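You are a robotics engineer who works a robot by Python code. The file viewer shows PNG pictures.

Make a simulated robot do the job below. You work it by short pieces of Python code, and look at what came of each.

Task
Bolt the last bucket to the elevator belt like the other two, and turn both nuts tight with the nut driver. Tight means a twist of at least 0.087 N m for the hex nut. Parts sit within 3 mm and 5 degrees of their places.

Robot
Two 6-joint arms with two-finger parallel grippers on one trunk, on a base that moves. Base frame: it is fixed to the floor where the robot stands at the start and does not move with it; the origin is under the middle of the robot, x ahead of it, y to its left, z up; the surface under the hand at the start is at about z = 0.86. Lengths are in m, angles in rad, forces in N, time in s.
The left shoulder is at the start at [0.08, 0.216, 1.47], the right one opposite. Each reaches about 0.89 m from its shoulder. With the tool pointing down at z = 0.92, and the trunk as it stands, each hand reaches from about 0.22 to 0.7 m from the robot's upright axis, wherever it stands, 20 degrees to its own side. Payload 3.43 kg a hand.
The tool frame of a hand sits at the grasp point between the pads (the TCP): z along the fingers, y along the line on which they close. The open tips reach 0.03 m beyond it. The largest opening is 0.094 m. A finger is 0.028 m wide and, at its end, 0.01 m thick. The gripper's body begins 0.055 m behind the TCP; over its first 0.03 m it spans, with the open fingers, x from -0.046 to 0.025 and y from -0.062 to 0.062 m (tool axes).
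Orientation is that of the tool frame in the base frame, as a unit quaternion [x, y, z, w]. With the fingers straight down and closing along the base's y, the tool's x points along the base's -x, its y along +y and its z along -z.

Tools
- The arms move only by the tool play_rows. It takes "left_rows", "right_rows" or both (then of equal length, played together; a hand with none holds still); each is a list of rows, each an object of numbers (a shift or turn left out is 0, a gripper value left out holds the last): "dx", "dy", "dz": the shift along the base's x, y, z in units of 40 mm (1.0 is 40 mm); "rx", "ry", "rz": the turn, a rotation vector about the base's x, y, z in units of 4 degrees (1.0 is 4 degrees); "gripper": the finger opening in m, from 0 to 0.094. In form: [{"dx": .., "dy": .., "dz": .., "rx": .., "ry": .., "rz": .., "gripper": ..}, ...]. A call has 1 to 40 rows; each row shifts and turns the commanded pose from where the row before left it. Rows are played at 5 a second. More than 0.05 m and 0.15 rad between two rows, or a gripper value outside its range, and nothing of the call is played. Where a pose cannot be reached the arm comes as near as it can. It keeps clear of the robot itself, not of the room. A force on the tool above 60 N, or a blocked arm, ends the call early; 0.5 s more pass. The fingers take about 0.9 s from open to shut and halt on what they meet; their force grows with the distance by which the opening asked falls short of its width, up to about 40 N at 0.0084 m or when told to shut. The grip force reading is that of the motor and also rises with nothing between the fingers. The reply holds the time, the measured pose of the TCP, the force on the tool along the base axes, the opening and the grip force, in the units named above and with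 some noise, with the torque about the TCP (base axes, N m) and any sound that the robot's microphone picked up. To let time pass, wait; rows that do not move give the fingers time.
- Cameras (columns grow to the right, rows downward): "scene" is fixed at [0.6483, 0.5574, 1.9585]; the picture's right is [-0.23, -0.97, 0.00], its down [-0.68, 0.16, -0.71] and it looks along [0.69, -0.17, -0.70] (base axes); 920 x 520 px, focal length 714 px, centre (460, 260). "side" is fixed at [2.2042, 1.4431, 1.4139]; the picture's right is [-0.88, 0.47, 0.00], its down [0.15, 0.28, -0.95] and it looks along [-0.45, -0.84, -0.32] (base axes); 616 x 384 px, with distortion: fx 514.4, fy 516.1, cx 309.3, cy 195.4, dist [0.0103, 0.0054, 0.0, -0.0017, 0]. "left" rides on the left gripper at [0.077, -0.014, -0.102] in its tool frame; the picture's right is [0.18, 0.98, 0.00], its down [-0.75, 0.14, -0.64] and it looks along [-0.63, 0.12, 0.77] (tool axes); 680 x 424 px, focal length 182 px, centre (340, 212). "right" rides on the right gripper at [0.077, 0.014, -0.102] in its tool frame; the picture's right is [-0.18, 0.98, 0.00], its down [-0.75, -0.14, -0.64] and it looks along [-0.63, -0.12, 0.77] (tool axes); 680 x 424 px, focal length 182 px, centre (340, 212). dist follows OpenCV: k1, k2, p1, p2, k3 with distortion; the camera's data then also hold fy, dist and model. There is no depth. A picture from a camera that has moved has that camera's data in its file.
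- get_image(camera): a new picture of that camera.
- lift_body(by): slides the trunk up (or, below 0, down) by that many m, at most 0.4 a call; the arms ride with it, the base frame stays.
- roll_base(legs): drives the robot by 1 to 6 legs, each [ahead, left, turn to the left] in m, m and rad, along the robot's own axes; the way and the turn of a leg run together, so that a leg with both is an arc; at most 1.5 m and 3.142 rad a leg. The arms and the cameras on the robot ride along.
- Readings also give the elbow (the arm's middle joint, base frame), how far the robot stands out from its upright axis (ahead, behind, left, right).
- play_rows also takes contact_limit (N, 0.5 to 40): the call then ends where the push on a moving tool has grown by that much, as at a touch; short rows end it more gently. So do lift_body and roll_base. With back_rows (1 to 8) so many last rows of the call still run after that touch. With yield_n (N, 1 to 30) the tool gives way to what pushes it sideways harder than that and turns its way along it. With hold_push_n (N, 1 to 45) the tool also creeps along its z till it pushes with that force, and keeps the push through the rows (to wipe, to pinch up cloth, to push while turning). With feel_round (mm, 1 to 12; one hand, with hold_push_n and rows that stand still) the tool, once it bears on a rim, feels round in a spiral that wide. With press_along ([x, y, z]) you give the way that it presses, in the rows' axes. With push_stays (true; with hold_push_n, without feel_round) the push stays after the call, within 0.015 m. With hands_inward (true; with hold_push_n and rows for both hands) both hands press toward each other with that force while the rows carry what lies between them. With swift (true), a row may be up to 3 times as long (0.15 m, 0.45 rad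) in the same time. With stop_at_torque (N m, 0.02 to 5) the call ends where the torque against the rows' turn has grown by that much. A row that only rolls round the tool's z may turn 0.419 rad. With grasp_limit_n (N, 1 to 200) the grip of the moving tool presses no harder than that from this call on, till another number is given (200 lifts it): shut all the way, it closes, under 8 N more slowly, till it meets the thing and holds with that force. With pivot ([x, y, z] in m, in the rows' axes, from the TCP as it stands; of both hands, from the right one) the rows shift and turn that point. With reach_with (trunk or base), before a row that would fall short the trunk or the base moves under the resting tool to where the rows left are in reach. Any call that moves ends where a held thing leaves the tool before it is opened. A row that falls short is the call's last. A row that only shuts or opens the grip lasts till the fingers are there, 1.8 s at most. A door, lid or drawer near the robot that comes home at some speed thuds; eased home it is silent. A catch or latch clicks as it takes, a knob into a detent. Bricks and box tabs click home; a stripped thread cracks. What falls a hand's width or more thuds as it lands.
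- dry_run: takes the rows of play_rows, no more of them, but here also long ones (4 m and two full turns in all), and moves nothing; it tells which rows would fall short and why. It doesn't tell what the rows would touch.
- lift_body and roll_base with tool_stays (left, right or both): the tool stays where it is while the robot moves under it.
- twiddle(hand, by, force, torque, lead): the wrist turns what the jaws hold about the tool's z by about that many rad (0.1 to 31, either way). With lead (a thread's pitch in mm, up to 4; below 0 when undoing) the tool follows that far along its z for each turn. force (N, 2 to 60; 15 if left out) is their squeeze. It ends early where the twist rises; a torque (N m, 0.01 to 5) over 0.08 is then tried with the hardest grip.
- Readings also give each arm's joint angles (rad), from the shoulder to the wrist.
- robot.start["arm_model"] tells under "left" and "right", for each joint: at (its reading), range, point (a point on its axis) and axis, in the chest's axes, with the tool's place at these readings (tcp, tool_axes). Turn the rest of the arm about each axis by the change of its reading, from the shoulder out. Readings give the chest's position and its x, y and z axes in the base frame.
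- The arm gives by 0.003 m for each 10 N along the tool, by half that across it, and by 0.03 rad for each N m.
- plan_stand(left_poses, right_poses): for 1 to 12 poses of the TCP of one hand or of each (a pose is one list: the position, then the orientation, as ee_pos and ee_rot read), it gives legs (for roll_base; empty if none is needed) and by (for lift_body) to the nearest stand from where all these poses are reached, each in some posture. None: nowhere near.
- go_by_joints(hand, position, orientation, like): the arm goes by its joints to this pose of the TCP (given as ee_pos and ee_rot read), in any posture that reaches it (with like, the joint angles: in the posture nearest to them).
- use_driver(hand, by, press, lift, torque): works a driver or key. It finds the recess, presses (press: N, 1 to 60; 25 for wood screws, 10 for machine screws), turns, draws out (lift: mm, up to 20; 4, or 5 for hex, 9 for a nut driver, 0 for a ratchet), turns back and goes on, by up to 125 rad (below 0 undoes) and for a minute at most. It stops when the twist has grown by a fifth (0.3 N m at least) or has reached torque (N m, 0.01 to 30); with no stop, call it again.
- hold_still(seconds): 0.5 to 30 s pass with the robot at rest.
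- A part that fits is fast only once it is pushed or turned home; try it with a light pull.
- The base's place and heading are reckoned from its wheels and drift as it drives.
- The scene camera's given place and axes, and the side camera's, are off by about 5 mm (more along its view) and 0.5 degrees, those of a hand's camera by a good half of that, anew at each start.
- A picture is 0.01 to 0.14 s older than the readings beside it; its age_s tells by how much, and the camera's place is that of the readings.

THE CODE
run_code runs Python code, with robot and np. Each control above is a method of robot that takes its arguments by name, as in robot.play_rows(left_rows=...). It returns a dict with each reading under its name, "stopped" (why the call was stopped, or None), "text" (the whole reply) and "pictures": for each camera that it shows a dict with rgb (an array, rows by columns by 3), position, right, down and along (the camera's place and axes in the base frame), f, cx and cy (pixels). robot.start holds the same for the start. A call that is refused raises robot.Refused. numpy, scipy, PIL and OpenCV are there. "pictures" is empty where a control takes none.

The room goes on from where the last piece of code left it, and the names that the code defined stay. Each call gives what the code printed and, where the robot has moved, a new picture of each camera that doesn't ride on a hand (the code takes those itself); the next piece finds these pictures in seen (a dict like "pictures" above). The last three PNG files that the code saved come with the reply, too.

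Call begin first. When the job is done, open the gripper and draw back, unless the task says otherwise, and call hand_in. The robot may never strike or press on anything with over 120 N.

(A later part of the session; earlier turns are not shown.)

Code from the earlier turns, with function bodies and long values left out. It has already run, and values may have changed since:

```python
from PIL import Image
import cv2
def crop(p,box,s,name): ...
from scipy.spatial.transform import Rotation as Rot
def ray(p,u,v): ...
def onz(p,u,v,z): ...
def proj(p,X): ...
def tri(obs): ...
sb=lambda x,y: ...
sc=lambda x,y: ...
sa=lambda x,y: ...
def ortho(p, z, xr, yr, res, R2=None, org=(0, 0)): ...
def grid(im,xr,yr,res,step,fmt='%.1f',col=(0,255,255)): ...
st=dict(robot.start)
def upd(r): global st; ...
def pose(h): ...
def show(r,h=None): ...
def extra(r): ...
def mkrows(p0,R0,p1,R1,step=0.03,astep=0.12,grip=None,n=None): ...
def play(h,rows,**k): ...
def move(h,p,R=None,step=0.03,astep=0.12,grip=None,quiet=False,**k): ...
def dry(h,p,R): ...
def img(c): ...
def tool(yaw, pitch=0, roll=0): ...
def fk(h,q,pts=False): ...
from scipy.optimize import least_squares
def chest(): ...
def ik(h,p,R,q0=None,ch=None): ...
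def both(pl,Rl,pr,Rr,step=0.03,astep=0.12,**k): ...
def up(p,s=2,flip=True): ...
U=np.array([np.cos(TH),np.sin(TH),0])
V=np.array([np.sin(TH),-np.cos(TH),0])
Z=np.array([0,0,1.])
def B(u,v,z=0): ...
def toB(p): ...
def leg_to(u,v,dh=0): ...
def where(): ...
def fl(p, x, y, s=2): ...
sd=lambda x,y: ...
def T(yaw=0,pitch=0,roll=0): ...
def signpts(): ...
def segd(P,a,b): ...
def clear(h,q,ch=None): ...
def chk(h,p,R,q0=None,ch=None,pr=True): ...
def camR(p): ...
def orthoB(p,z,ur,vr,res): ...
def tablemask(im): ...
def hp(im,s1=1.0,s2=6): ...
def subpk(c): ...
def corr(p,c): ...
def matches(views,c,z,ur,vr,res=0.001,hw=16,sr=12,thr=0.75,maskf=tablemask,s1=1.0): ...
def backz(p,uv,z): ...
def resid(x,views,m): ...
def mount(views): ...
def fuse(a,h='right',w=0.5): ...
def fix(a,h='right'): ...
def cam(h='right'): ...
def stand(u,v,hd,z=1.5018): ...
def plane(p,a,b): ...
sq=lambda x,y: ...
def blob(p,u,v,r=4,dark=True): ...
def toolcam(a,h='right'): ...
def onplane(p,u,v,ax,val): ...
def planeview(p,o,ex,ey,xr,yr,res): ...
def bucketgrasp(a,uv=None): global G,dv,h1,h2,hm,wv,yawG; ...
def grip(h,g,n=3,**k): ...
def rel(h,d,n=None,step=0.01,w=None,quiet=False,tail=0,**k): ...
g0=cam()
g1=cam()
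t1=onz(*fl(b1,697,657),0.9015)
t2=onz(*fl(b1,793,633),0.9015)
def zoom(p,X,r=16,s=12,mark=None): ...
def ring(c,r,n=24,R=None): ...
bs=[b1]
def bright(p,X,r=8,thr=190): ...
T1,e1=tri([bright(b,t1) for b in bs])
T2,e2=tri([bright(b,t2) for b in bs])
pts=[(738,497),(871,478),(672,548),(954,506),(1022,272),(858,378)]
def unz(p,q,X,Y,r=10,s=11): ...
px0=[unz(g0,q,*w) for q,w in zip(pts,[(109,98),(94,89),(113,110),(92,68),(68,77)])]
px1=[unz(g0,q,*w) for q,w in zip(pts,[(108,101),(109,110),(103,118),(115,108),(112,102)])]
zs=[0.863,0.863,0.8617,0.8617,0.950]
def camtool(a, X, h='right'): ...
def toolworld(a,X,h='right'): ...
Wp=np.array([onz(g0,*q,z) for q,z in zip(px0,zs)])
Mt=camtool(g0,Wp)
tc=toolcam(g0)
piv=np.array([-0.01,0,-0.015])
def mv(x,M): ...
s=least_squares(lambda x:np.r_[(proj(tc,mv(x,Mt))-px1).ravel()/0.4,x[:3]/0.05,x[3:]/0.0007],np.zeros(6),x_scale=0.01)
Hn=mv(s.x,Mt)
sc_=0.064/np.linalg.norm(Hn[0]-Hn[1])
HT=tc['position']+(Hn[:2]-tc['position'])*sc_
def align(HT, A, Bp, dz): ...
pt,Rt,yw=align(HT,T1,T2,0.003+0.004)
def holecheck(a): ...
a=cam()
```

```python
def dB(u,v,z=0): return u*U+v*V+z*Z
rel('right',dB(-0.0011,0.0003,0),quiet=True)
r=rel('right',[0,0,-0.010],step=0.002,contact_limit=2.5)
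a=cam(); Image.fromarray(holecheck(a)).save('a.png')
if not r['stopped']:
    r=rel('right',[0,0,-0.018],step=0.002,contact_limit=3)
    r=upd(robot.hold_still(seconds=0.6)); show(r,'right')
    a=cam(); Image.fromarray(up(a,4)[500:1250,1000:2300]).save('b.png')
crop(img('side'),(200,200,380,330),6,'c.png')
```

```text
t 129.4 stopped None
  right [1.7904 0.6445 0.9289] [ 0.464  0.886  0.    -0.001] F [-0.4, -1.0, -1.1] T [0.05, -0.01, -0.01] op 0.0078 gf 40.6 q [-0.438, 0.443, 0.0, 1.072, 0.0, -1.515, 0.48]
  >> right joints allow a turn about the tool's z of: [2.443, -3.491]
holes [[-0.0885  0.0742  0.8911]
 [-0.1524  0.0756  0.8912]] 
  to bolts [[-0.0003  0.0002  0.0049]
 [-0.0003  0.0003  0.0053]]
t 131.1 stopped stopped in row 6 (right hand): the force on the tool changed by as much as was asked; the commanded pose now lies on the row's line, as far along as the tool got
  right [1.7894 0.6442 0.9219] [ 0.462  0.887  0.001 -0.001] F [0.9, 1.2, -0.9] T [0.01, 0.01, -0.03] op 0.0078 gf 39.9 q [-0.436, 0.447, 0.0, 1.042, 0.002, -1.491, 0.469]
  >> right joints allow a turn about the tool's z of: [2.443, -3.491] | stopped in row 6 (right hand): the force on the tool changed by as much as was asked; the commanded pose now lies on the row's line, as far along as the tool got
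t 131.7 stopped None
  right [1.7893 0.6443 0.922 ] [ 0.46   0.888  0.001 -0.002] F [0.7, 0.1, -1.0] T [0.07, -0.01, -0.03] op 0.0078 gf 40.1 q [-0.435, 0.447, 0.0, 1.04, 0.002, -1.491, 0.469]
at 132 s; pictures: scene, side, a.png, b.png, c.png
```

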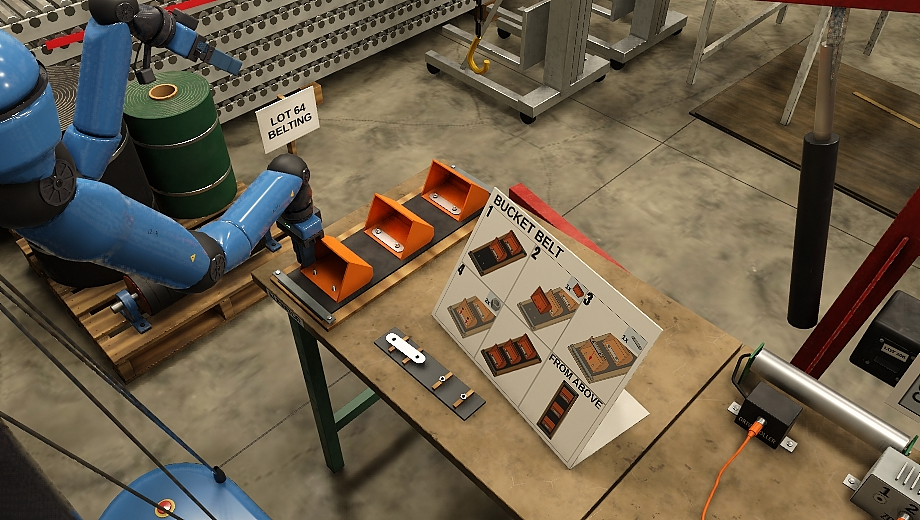

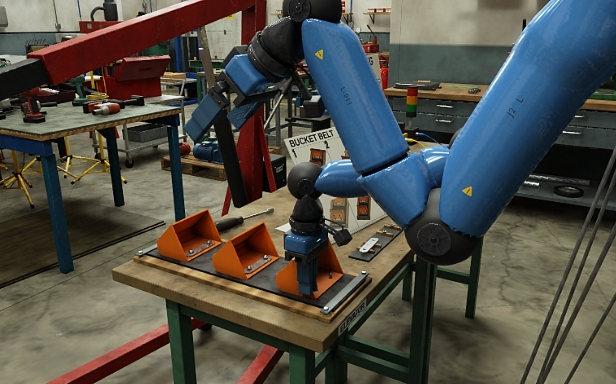

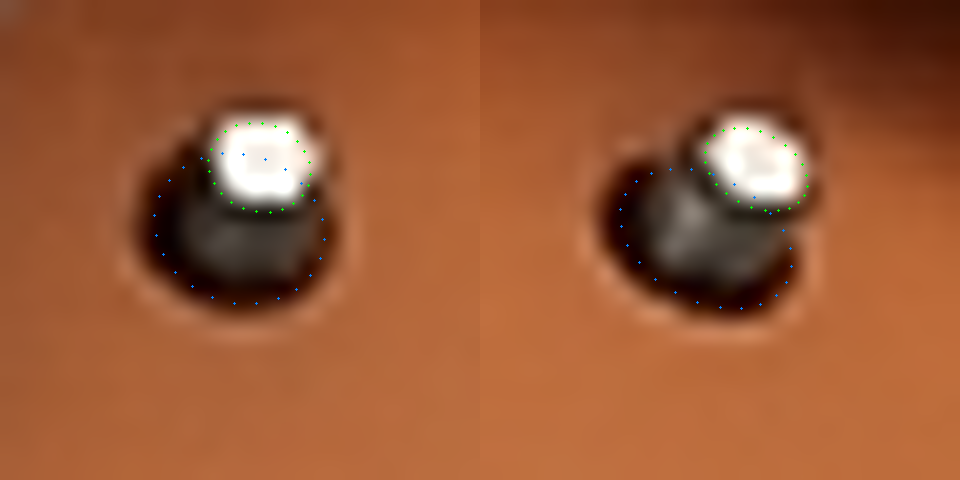

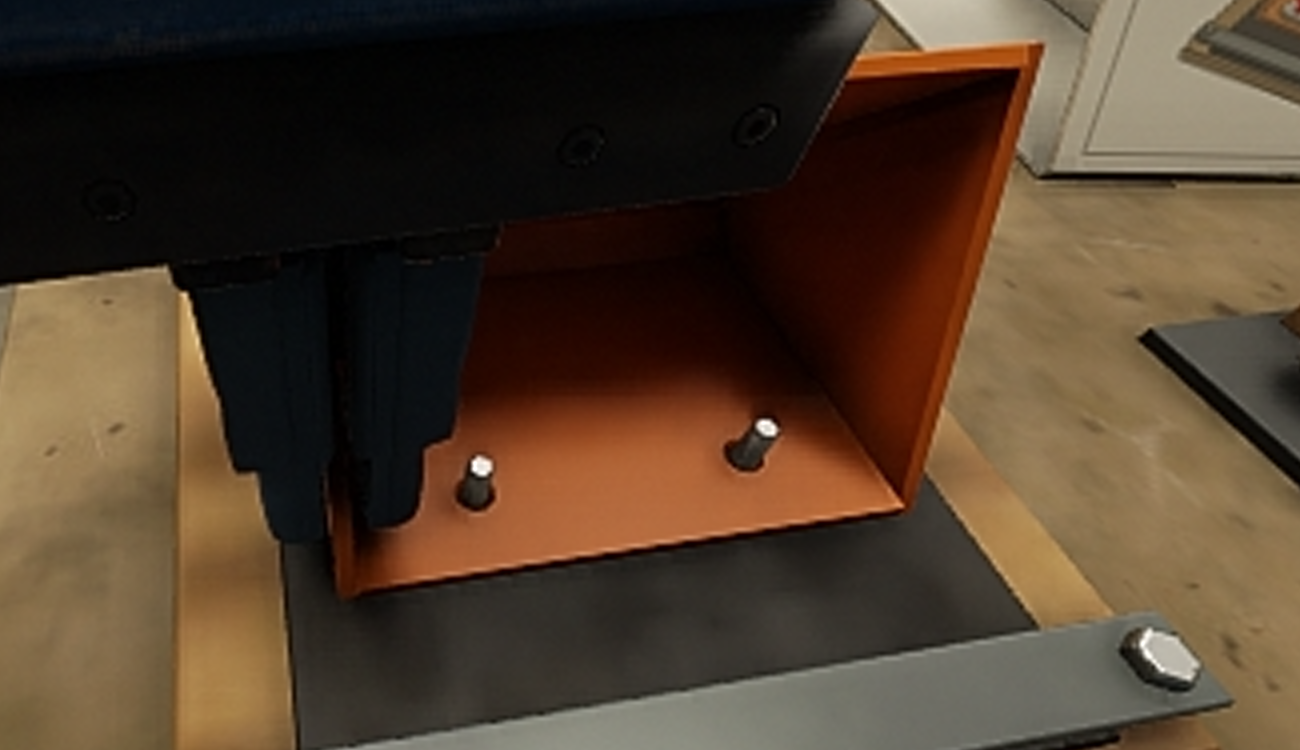

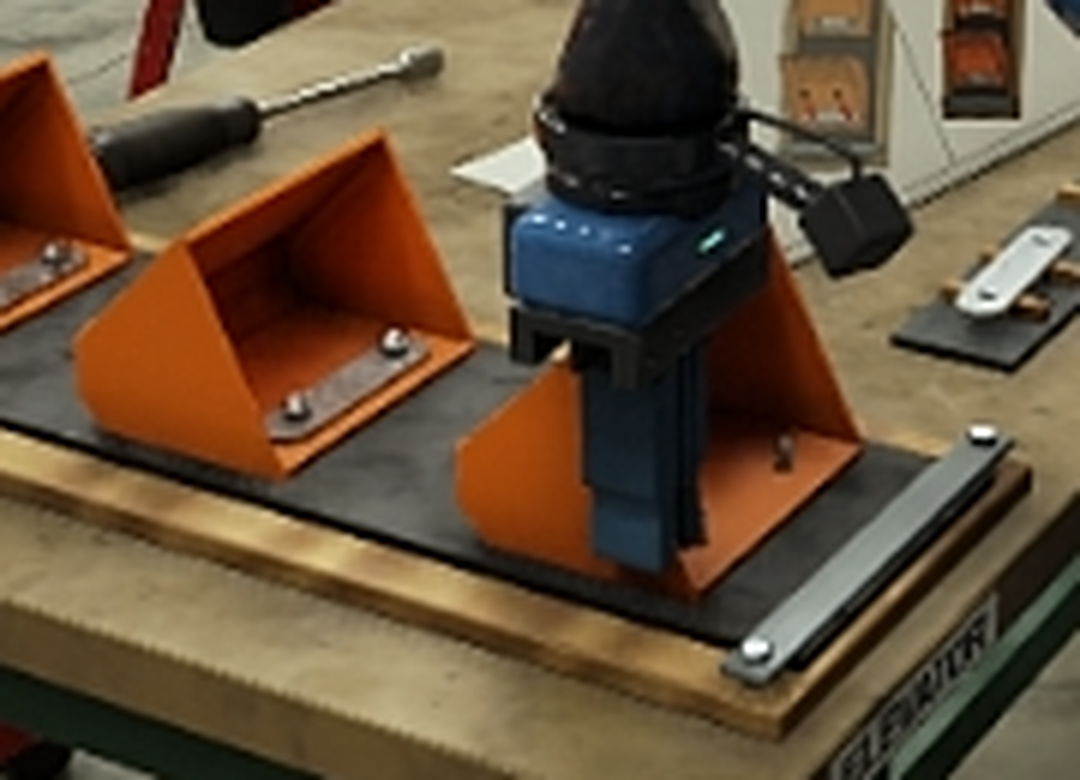

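```python
r=rel('right',[0,0,-0.004],step=0.001,contact_limit=6)
r=upd(robot.hold_still(seconds=0.6)); show(r,'right')
grip('right',0.022)
rel('right',[0,0,0.08],step=0.01)
move('right',B(-0.12,0.075,1.0),T(1.5),quiet=True); k1=cam()
move('right',B(-0.36,0.08,0.99),T(0),quiet=True,grip=0.05); k2=cam()
Image.fromarray(up(k1)).save('a.png');Image.fromarray(up(k2)).save('b.png')
```

```text
t 133.1 stopped stopped in row 4 (right hand): the force on the tool changed by as much as was asked; the commanded pose now lies on the row's line, as far along as the tool got
  right [1.7893 0.6443 0.922 ] [ 0.462  0.887  0.001 -0.001] F [0.8, -0.1, -1.1] T [0.06, 0.02, -0.01] op 0.0078 gf 39.8 q [-0.436, 0.449, 0.0, 1.038, 0.002, -1.491, 0.471]
  >> right joints allow a turn about the tool's z of: [2.443, -3.491] | stopped in row 4 (right hand): the force on the tool changed by as much as was asked; the commanded pose now lies on the row's line, as far along as the tool got
t 133.7 stopped None
  right [1.7893 0.6442 0.9221] [ 0.462  0.887  0.001 -0.001] F [-0.1, 0.0, -1.5] T [0.08, -0.07, -0.04] op 0.0078 gf 40.0 q [-0.436, 0.45, 0.0, 1.037, 0.002, -1.489, 0.471]
t 135.1 stopped None
  right [1.7894 0.6441 0.9217] [ 0.462  0.887  0.001 -0.001] F [-0.6, 1.2, 0.1] T [-0.03, -0.01, -0.01] op 0.0225 gf 0.0 q [-0.436, 0.452, 0.0, 1.033, 0.002, -1.487, 0.469]
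  >> right joints allow a turn about the tool's z of: [2.443, -3.491]
t 137.1 stopped None
  right [1.7904 0.6444 1.0019] [ 0.462  0.887  0.001 -0.001] F [-0.2, 0.6, 0.0] T [0.02, 0.0, 0.0] op 0.0225 gf 0.1 q [-0.436, 0.431, 0.0, 1.316, 0.002, -1.749, 0.471]
  >> right joints allow a turn about the tool's z of: [2.443, -3.491]
at 140 s; pictures: scene, side, a.png, b.png
```

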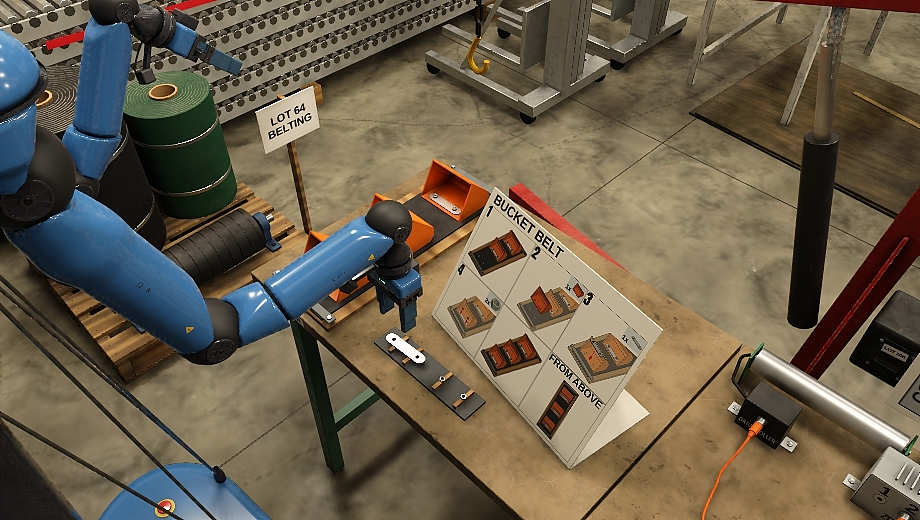

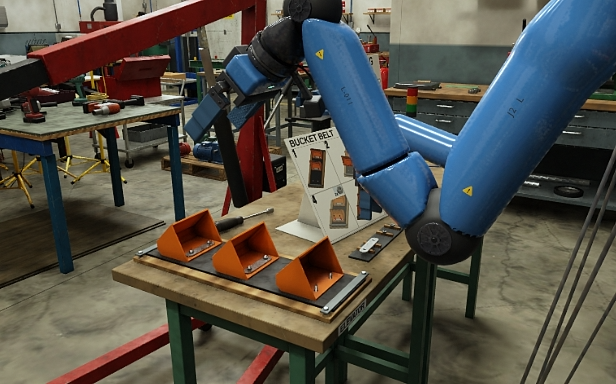

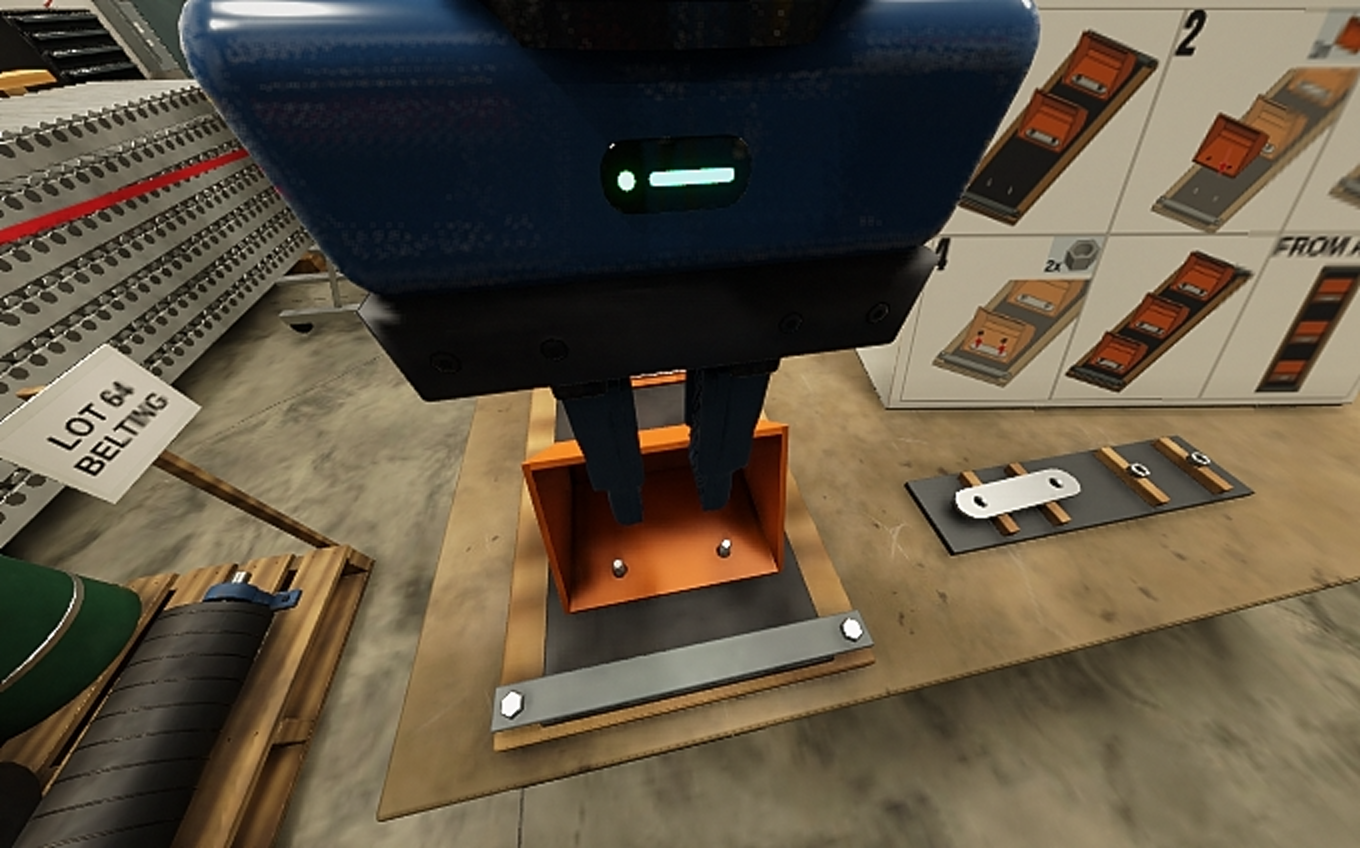

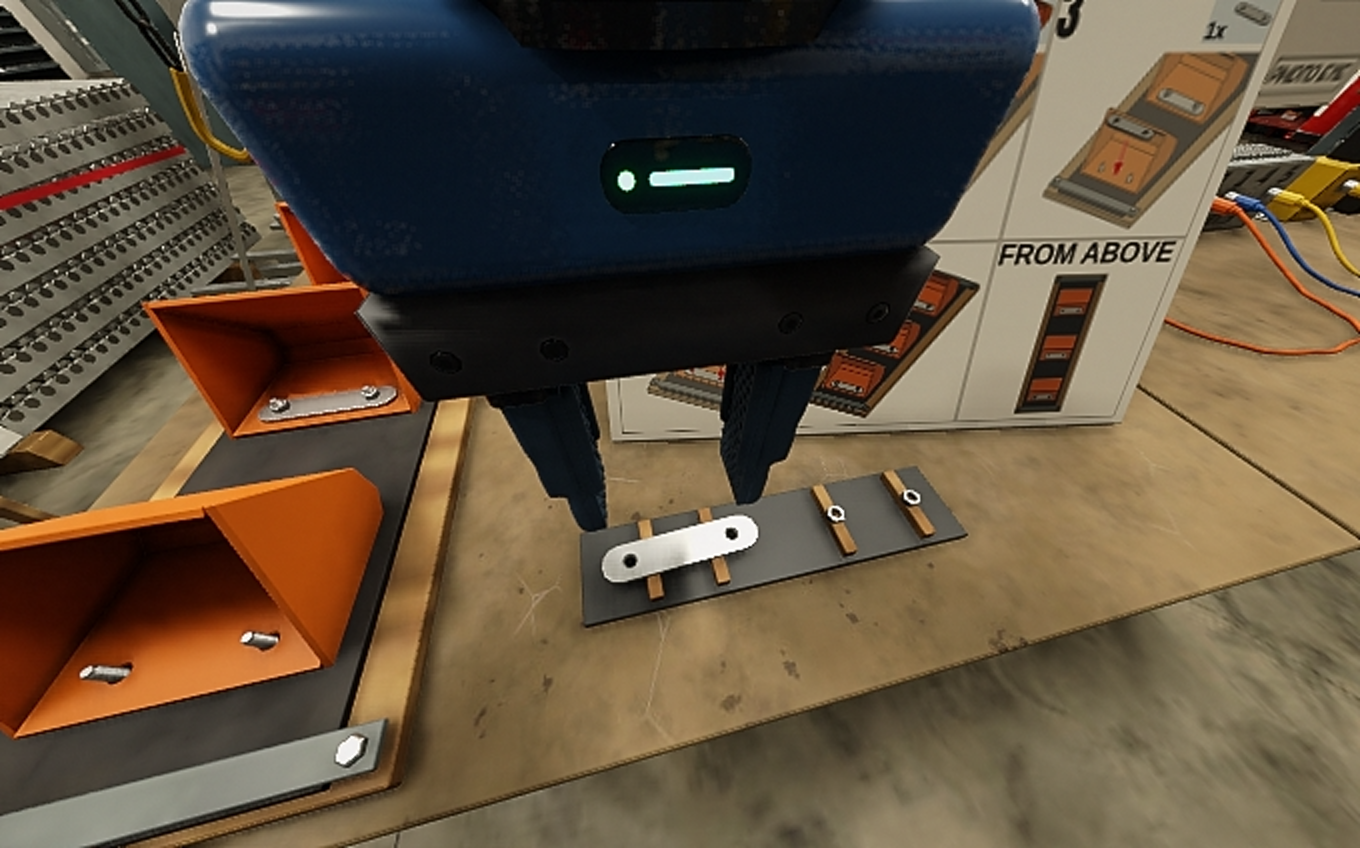

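```python
ks=[k2]
for p,R in [(B(-0.37,0.08,0.94),T(0)),(B(-0.45,0.085,0.935),T(0)),(B(-0.51,0.09,0.935),T(0)),(B(-0.43,0.07,0.94),T(-90))]:
    chk('right',p,R); move('right',p,R,quiet=True); ks.append(cam())
Image.fromarray(np.vstack([grid(orthoB(k,0.877,(-0.58,-0.28),(0.045,0.115),0.00022),(0.28,0.58),(0.045,0.115),0.00022,0.01,'%.2f') for k in ks[1:]])).save('a.png')
Image.fromarray(up(ks[-1],4)[600:1400,700:2000]).save('b.png')
im=planeview(toolcam(k2),[0.014,0,0],np.array([0,-1.,0]),np.array([0,0,-1.]),(-0.07,0.07),(-0.04,0.07),0.00015)
Image.fromarray(grid((255*(im/255.)**0.55).astype(np.uint8),(-70,70),(-40,70),0.15,10,'%.0f')).save('c.png'); print(st['right_opening'])
```

```text
[-0.37  0.08  0.94] [ 0.2216  0.2348  0.      1.4101 -0.0004 -1.6448 -0.1275] err 0.0000 margin 0.36 {'upper': 0.449, 'fore': 0.176, 'hand': 0.089, 'cam': 0.216, 'tip': 0.05}
[-0.45   0.085  0.935] [ 0.3936  0.3019  0.      1.2996 -0.0001 -1.6013 -0.2994] err 0.0000 margin 0.41 {'upper': 0.435, 'fore': 0.157, 'hand': 0.07, 'cam': 0.198, 'tip': 0.031}
[-0.51   0.09   0.935] [ 0.5082  0.3845  0.      1.1762 -0.0003 -1.5607 -0.4139] err 0.0000 margin 0.45 {'upper': 0.421, 'fore': 0.144, 'hand': 0.057, 'cam': 0.185, 'tip': 0.018}
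[-0.43  0.07  0.94] [ 0.3593  0.2403  0.      1.4034 -0.0005 -1.6433  1.3057] err 0.0000 margin 0.36 {'upper': 0.448, 'fore': 0.175, 'hand': 0.088, 'cam': 0.156, 'tip': 0.05}
0.0504
at 146 s; pictures: scene, side, a.png, b.png, c.png
```

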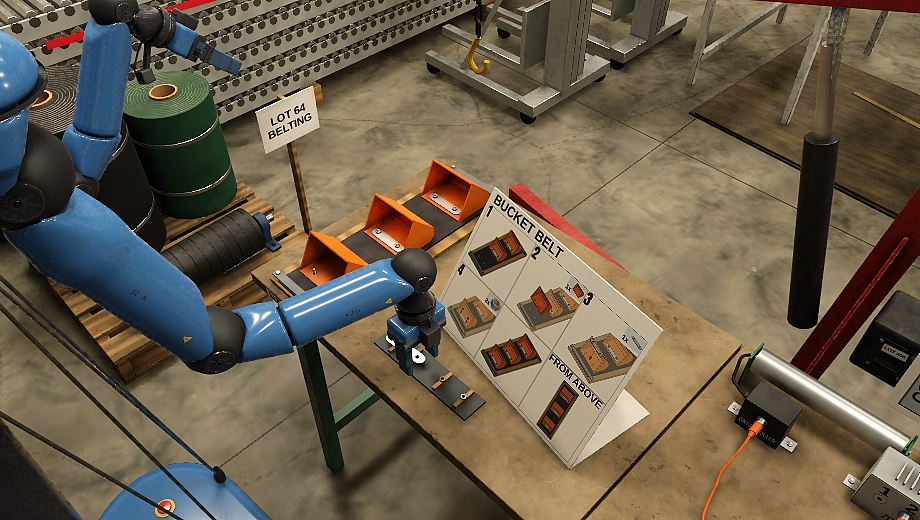

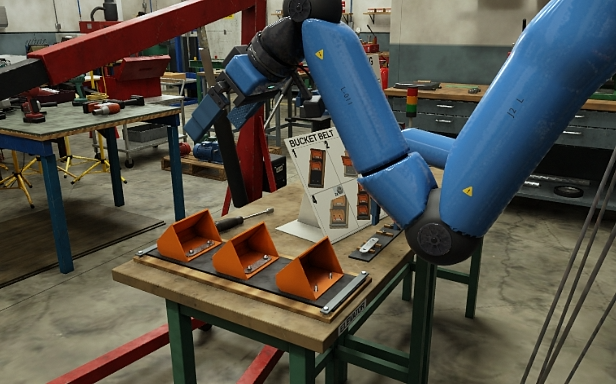

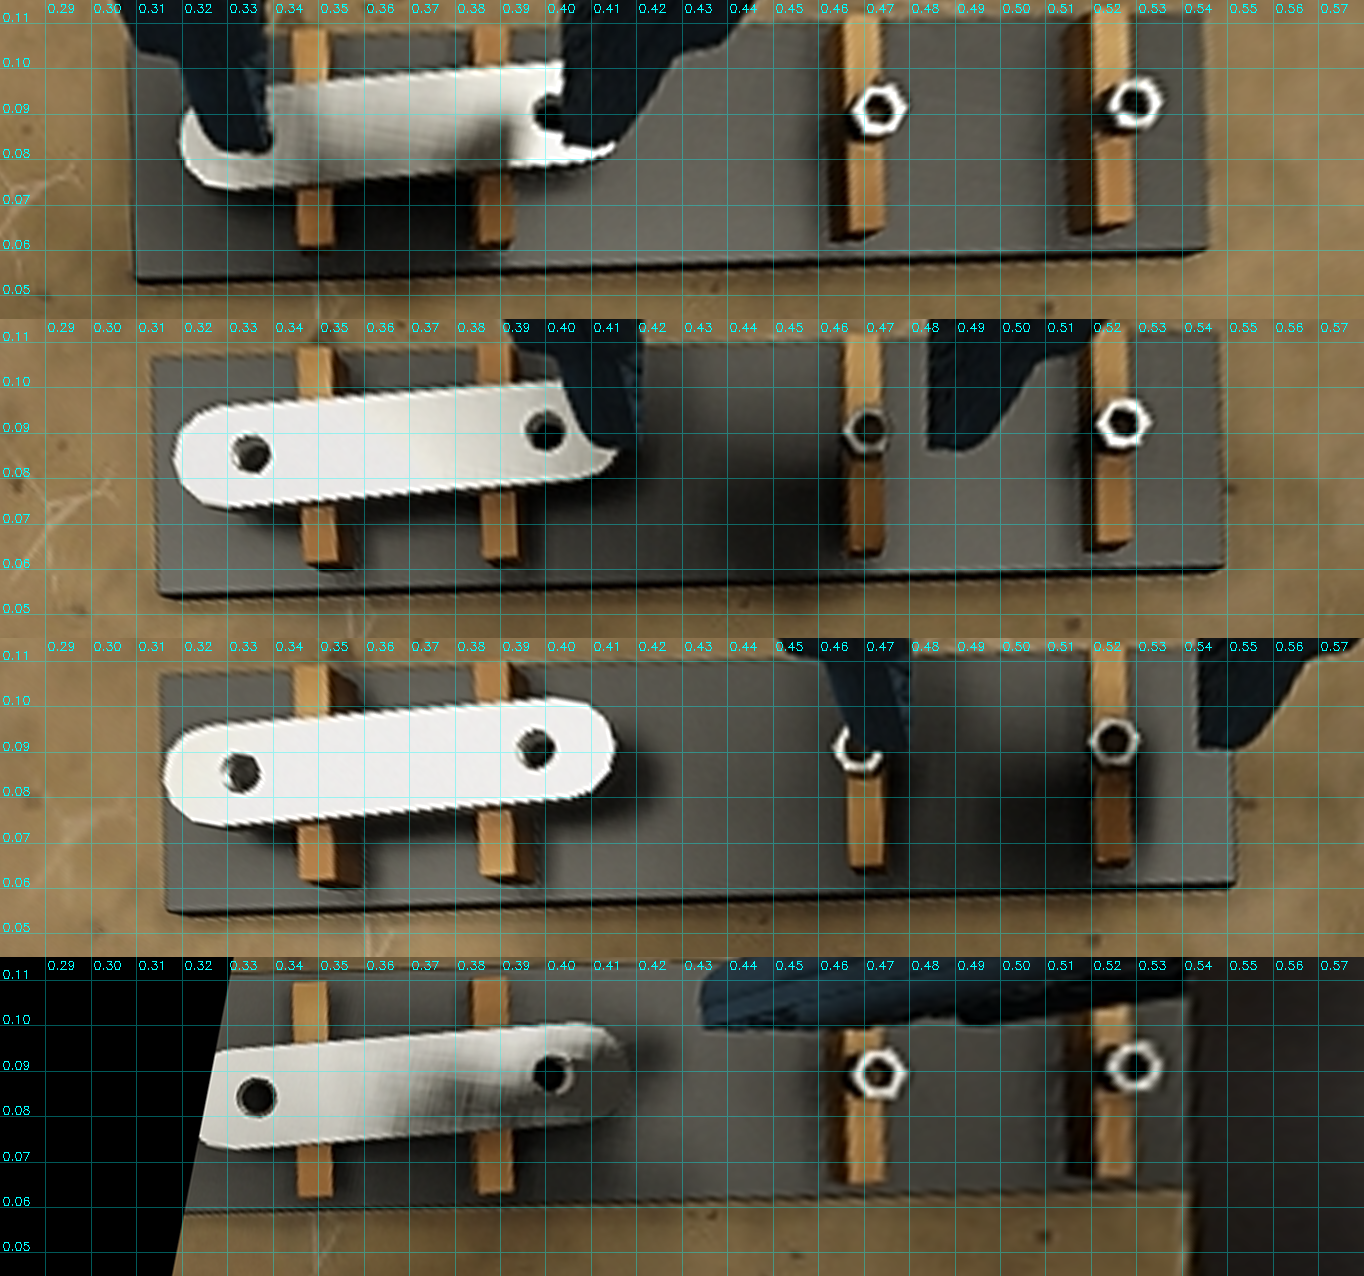

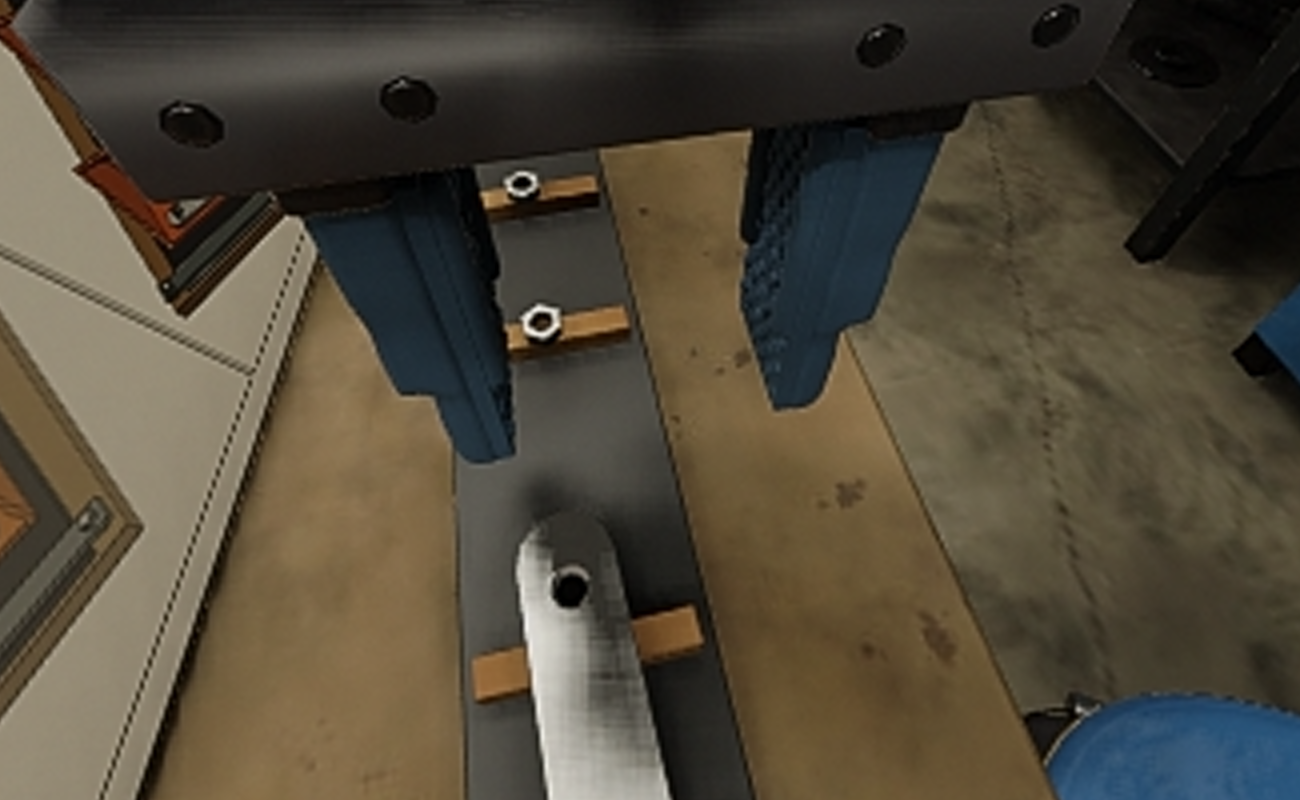

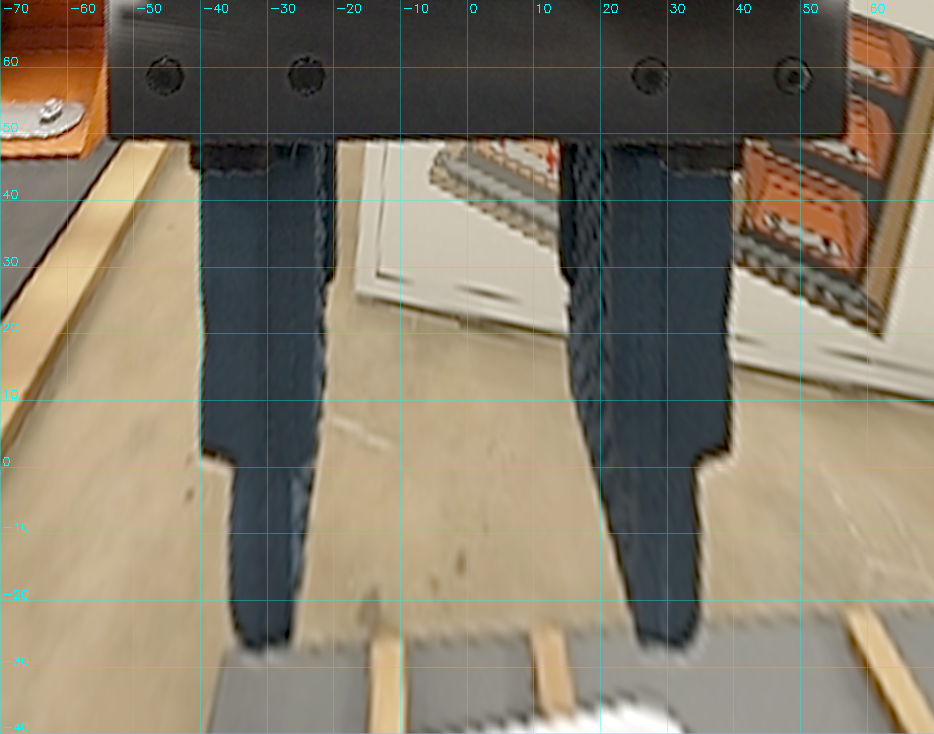

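```python
def holec(p,X,z,R=0.0065,res=0.0001,thr=None):
    # centre of a dark/grey hole inside a bright face, by fitting a circle to the inner edge in a top-down view
    b=toB(X); im=orthoB(p,z,(b[0]-R*1.5,b[0]+R*1.5),(b[1]-R*1.5,b[1]+R*1.5),res); return im
ims=[]
for X,z in [(B(-0.3345,0.085),0.880),(B(-0.3985,0.090),0.880),(B(-0.4705,0.0905),0.882),(B(-0.5255,0.092),0.882)]:
    ims.append(np.hstack([grid(holec(k,X,z,0.008),(-12,12),(-12,12),0.1,4,'%.0f')[:240,:240] for k in ks]))
Image.fromarray(np.vstack(ims)).save('a.png')
move('right',B(-0.43,0.03,0.915),T(-90),grip=0.004,quiet=True)
r=rel('right',[0,0,-0.03],step=0.001,contact_limit=2.5); print(toB(pose('right')[0]))
r=upd(robot.hold_still(seconds=0.6)); show(r,'right'); a=cam(); print(toolworld(a,[0,0,0]))
rel('right',[0,0,0.05],quiet=True)
```

```text
t 153.4 stopped stopped in row 27 (right hand): the force on the tool changed by as much as was asked; the commanded pose now lies on the row's line, as far along as the tool got
  right [1.4484 0.4906 0.8903] [ 0.962  0.274 -0.001 -0.002] F [-0.7, 0.4, 0.6] T [0.02, -0.01, 0.0] op 0.0034 gf 0.0 q [0.386, 0.148, 0.0, 1.37, -0.002, -1.522, 1.276]
  >> right joints allow a turn about the tool's z of: [1.571, -4.189] | stopped in row 27 (right hand): the force on the tool changed by as much as was asked; the commanded pose now lies on the row's line, as far along as the tool got
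[-0.4299  0.0291  0.8903]
t 154.0 stopped None
  right [1.4484 0.4906 0.8903] [ 0.962  0.274 -0.001 -0.002] F [-0.7, 0.9, 0.8] T [-0.01, 0.01, -0.02] op 0.0034 gf 0.0 q [0.386, 0.148, 0.0, 1.368, -0.002, -1.522, 1.276]
[[1.4485 0.4906 0.8902]]
at 155 s; pictures: scene, side, a.png
```

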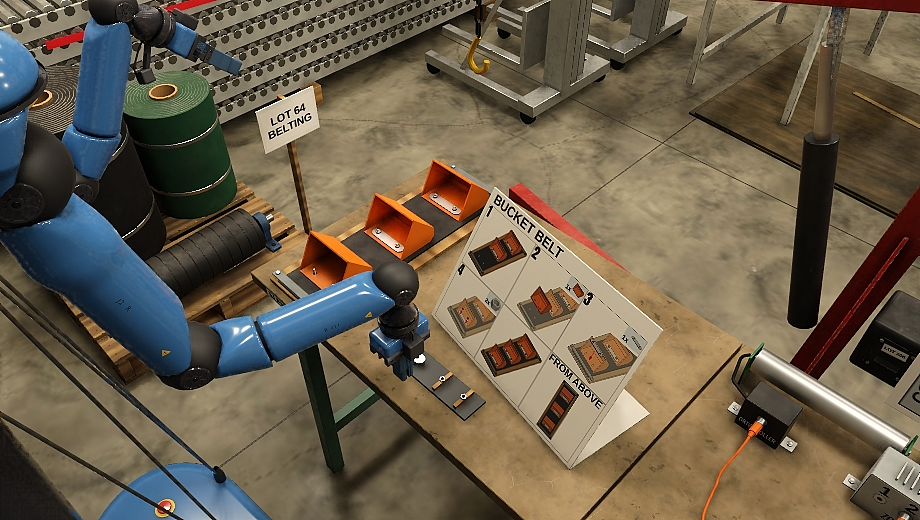

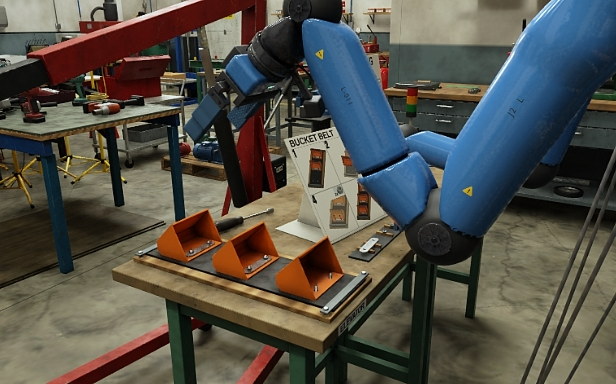

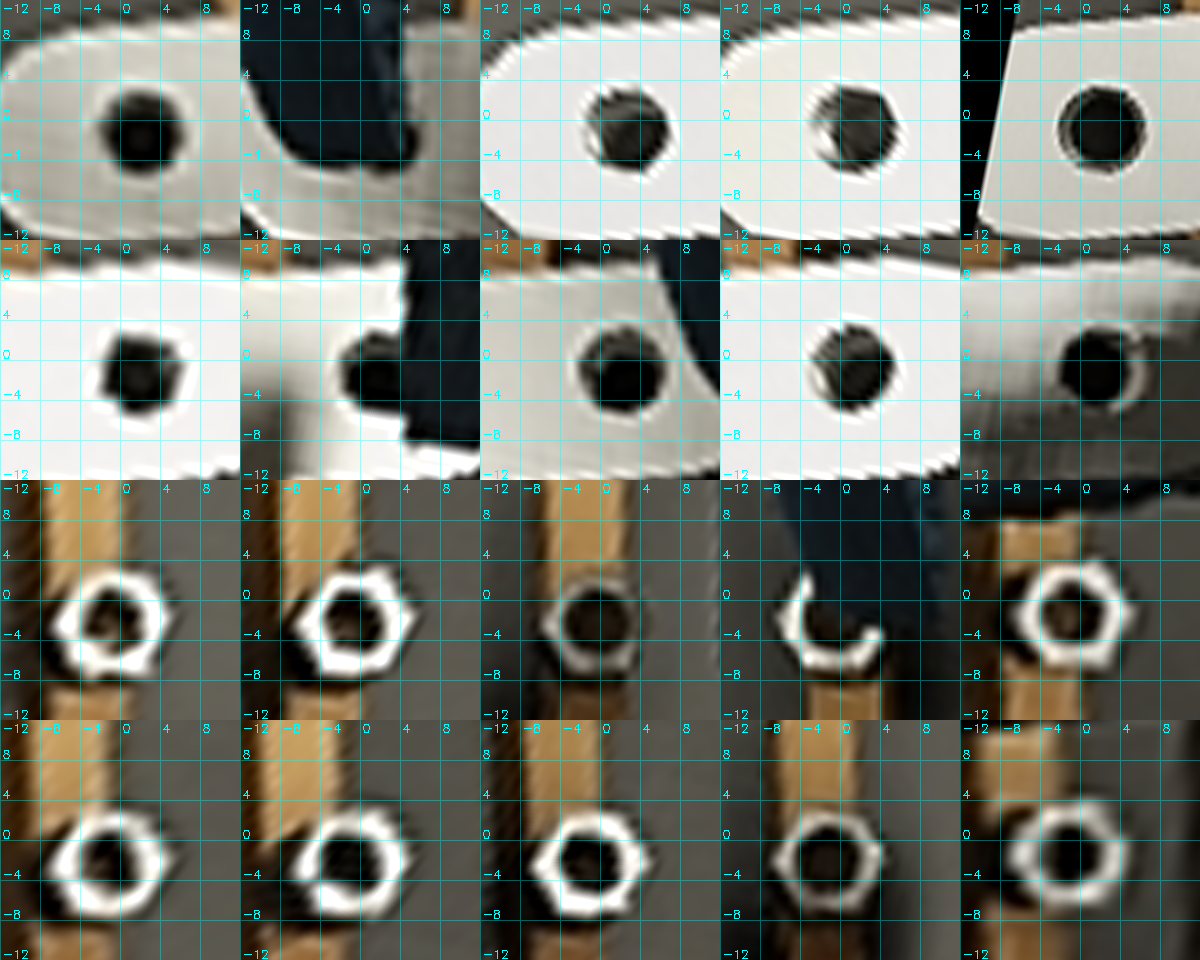

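```python
TIP=0.0286
S1,S2=B(-0.3365,0.084,0.8797),B(-0.4003,0.089,0.8797); sm=(S1+S2)/2
move('right',sm+Z*(TIP+0.012),T(-90+4.5),grip=0.036,step=0.015,quiet=True)
a=cam()
def topview(a,X,z,hu=0.06,hv=0.025,res=0.0001,marks=()):
    b=toB(X); im=orthoB(a,z,(b[0]-hu,b[0]+hu),(b[1]-hv,b[1]+hv),res)
    im=grid(im,(-hu*1000,hu*1000),(-hv*1000,hv*1000),res*1000,5 if hu>0.02 else 2,'%.0f')
    for mk,col in marks:
        for q in toB(np.atleast_2d(mk)): cv2.circle(im,(int(round((b[0]+hu-q[0])/res)),int(round((b[1]+hv-q[1])/res))),1,col,-1)
    return im
print(toB(toolworld(a,[0,0,TIP])))
Image.fromarray(topview(a,sm,0.8797,marks=[(ring(S1,0.0043),(255,0,0)),(ring(S2,0.0043),(255,0,0))])).save('a.png')
Image.fromarray(up(a,4)[650:1400,900:1800]).save('b.png')
```

```text
[[-0.3678  0.0871  0.8915]]
at 157 s; pictures: scene, side, a.png, b.png
```

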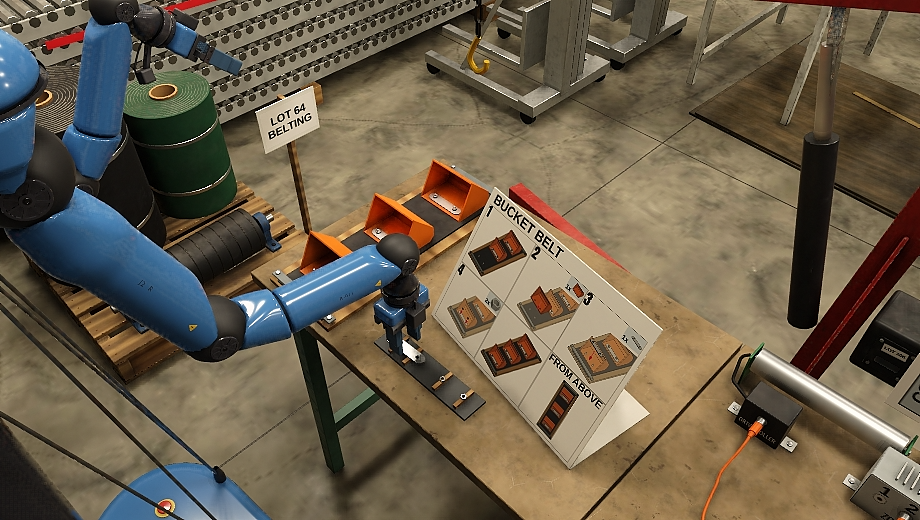

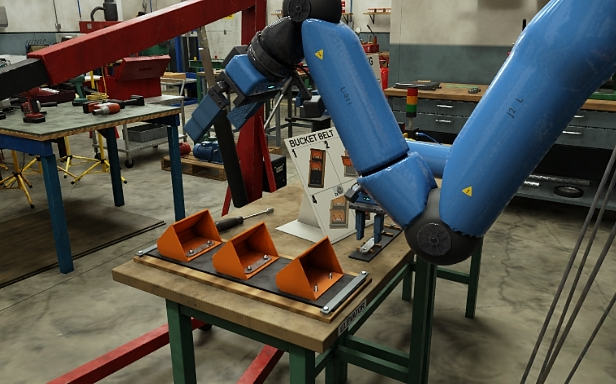

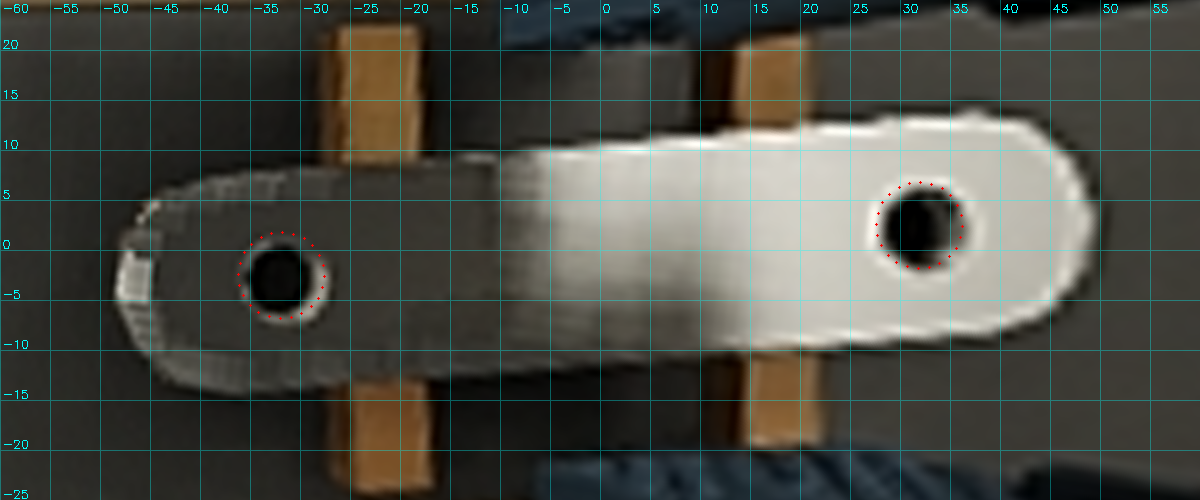

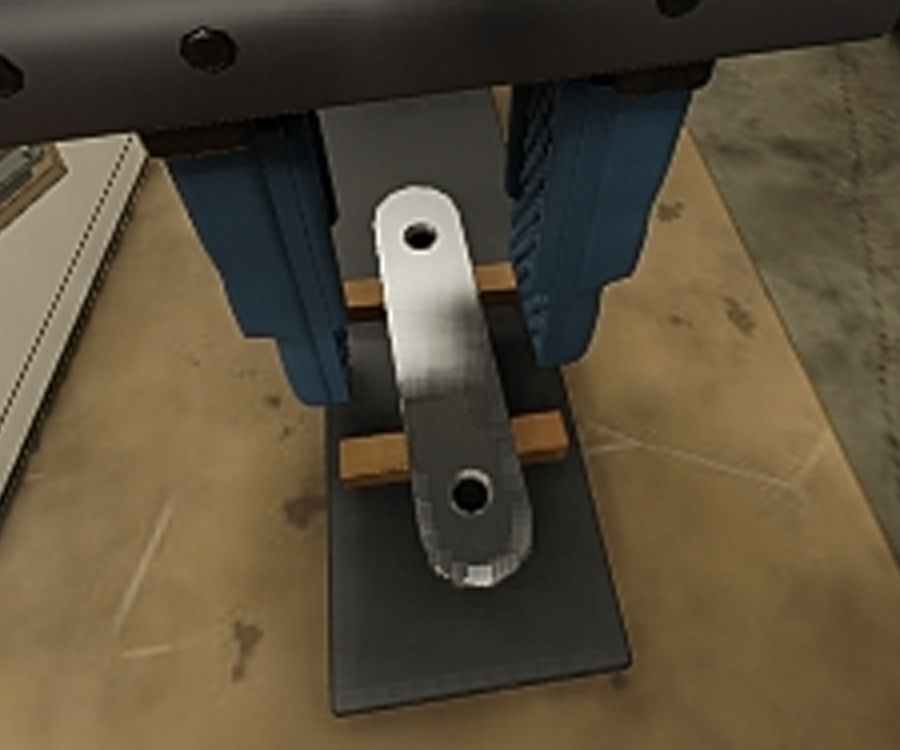

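```python
r=rel('right',dB(0,-0.0005,-0.0162),step=0.002,contact_limit=2.5)
a=cam(); print(toB(toolworld(a,[0,0,TIP])))
if not r['stopped']:
    grip('right',0.028,1); grip('right',0.0,grasp_limit_n=25)
    s0=cam()
    rel('right',[0,0,0.03],step=0.005,tail=2); s1=cam()
    Image.fromarray(np.hstack([up(q,5)[850:1600,1400:2000] for q in (s0,s1)])).save('a.png')
```

```text
t 159.0 stopped None
  right [1.5317 0.4735 0.9048] [0.951 0.308 0.    0.002] F [1.3, -1.0, -0.2] T [-0.02, -0.01, -0.01] op 0.0367 gf 0.0 q [0.218, 0.265, 0.0, 1.257, 0.0, -1.518, 1.372]
  >> right joints allow a turn about the tool's z of: [1.571, -4.363]
[[-0.3682  0.0873  0.8762]]
t 159.8 stopped None
  right [1.5318 0.4733 0.9045] [0.951 0.308 0.    0.002] F [0.4, 0.3, -0.6] T [-0.01, 0.0, -0.03] op 0.0282 gf 0.2 q [0.218, 0.267, 0.0, 1.255, 0.0, -1.517, 1.372]
  >> right joints allow a turn about the tool's z of: [1.571, -4.363]
t 161.4 stopped None
  right [1.5317 0.4741 0.9043] [0.951 0.308 0.    0.002] F [0.7, 0.5, 1.4] T [-0.02, 0.01, -0.01] op 0.0218 gf 24.0 q [0.216, 0.265, 0.0, 1.255, 0.0, -1.517, 1.372]
  >> right joints allow a turn about the tool's z of: [1.571, -4.363]
t 163.1 stopped None
  right [1.5321 0.4741 0.9347] [0.951 0.308 0.    0.002] F [-0.6, -0.5, -0.3] T [0.0, 0.02, -0.01] op 0.0218 gf 23.9 q [0.216, 0.255, 0.0, 1.367, 0.0, -1.616, 1.372]
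  >> right joints allow a turn about the tool's z of: [1.571, -4.363]
at 163 s; pictures: scene, side, a.png
```

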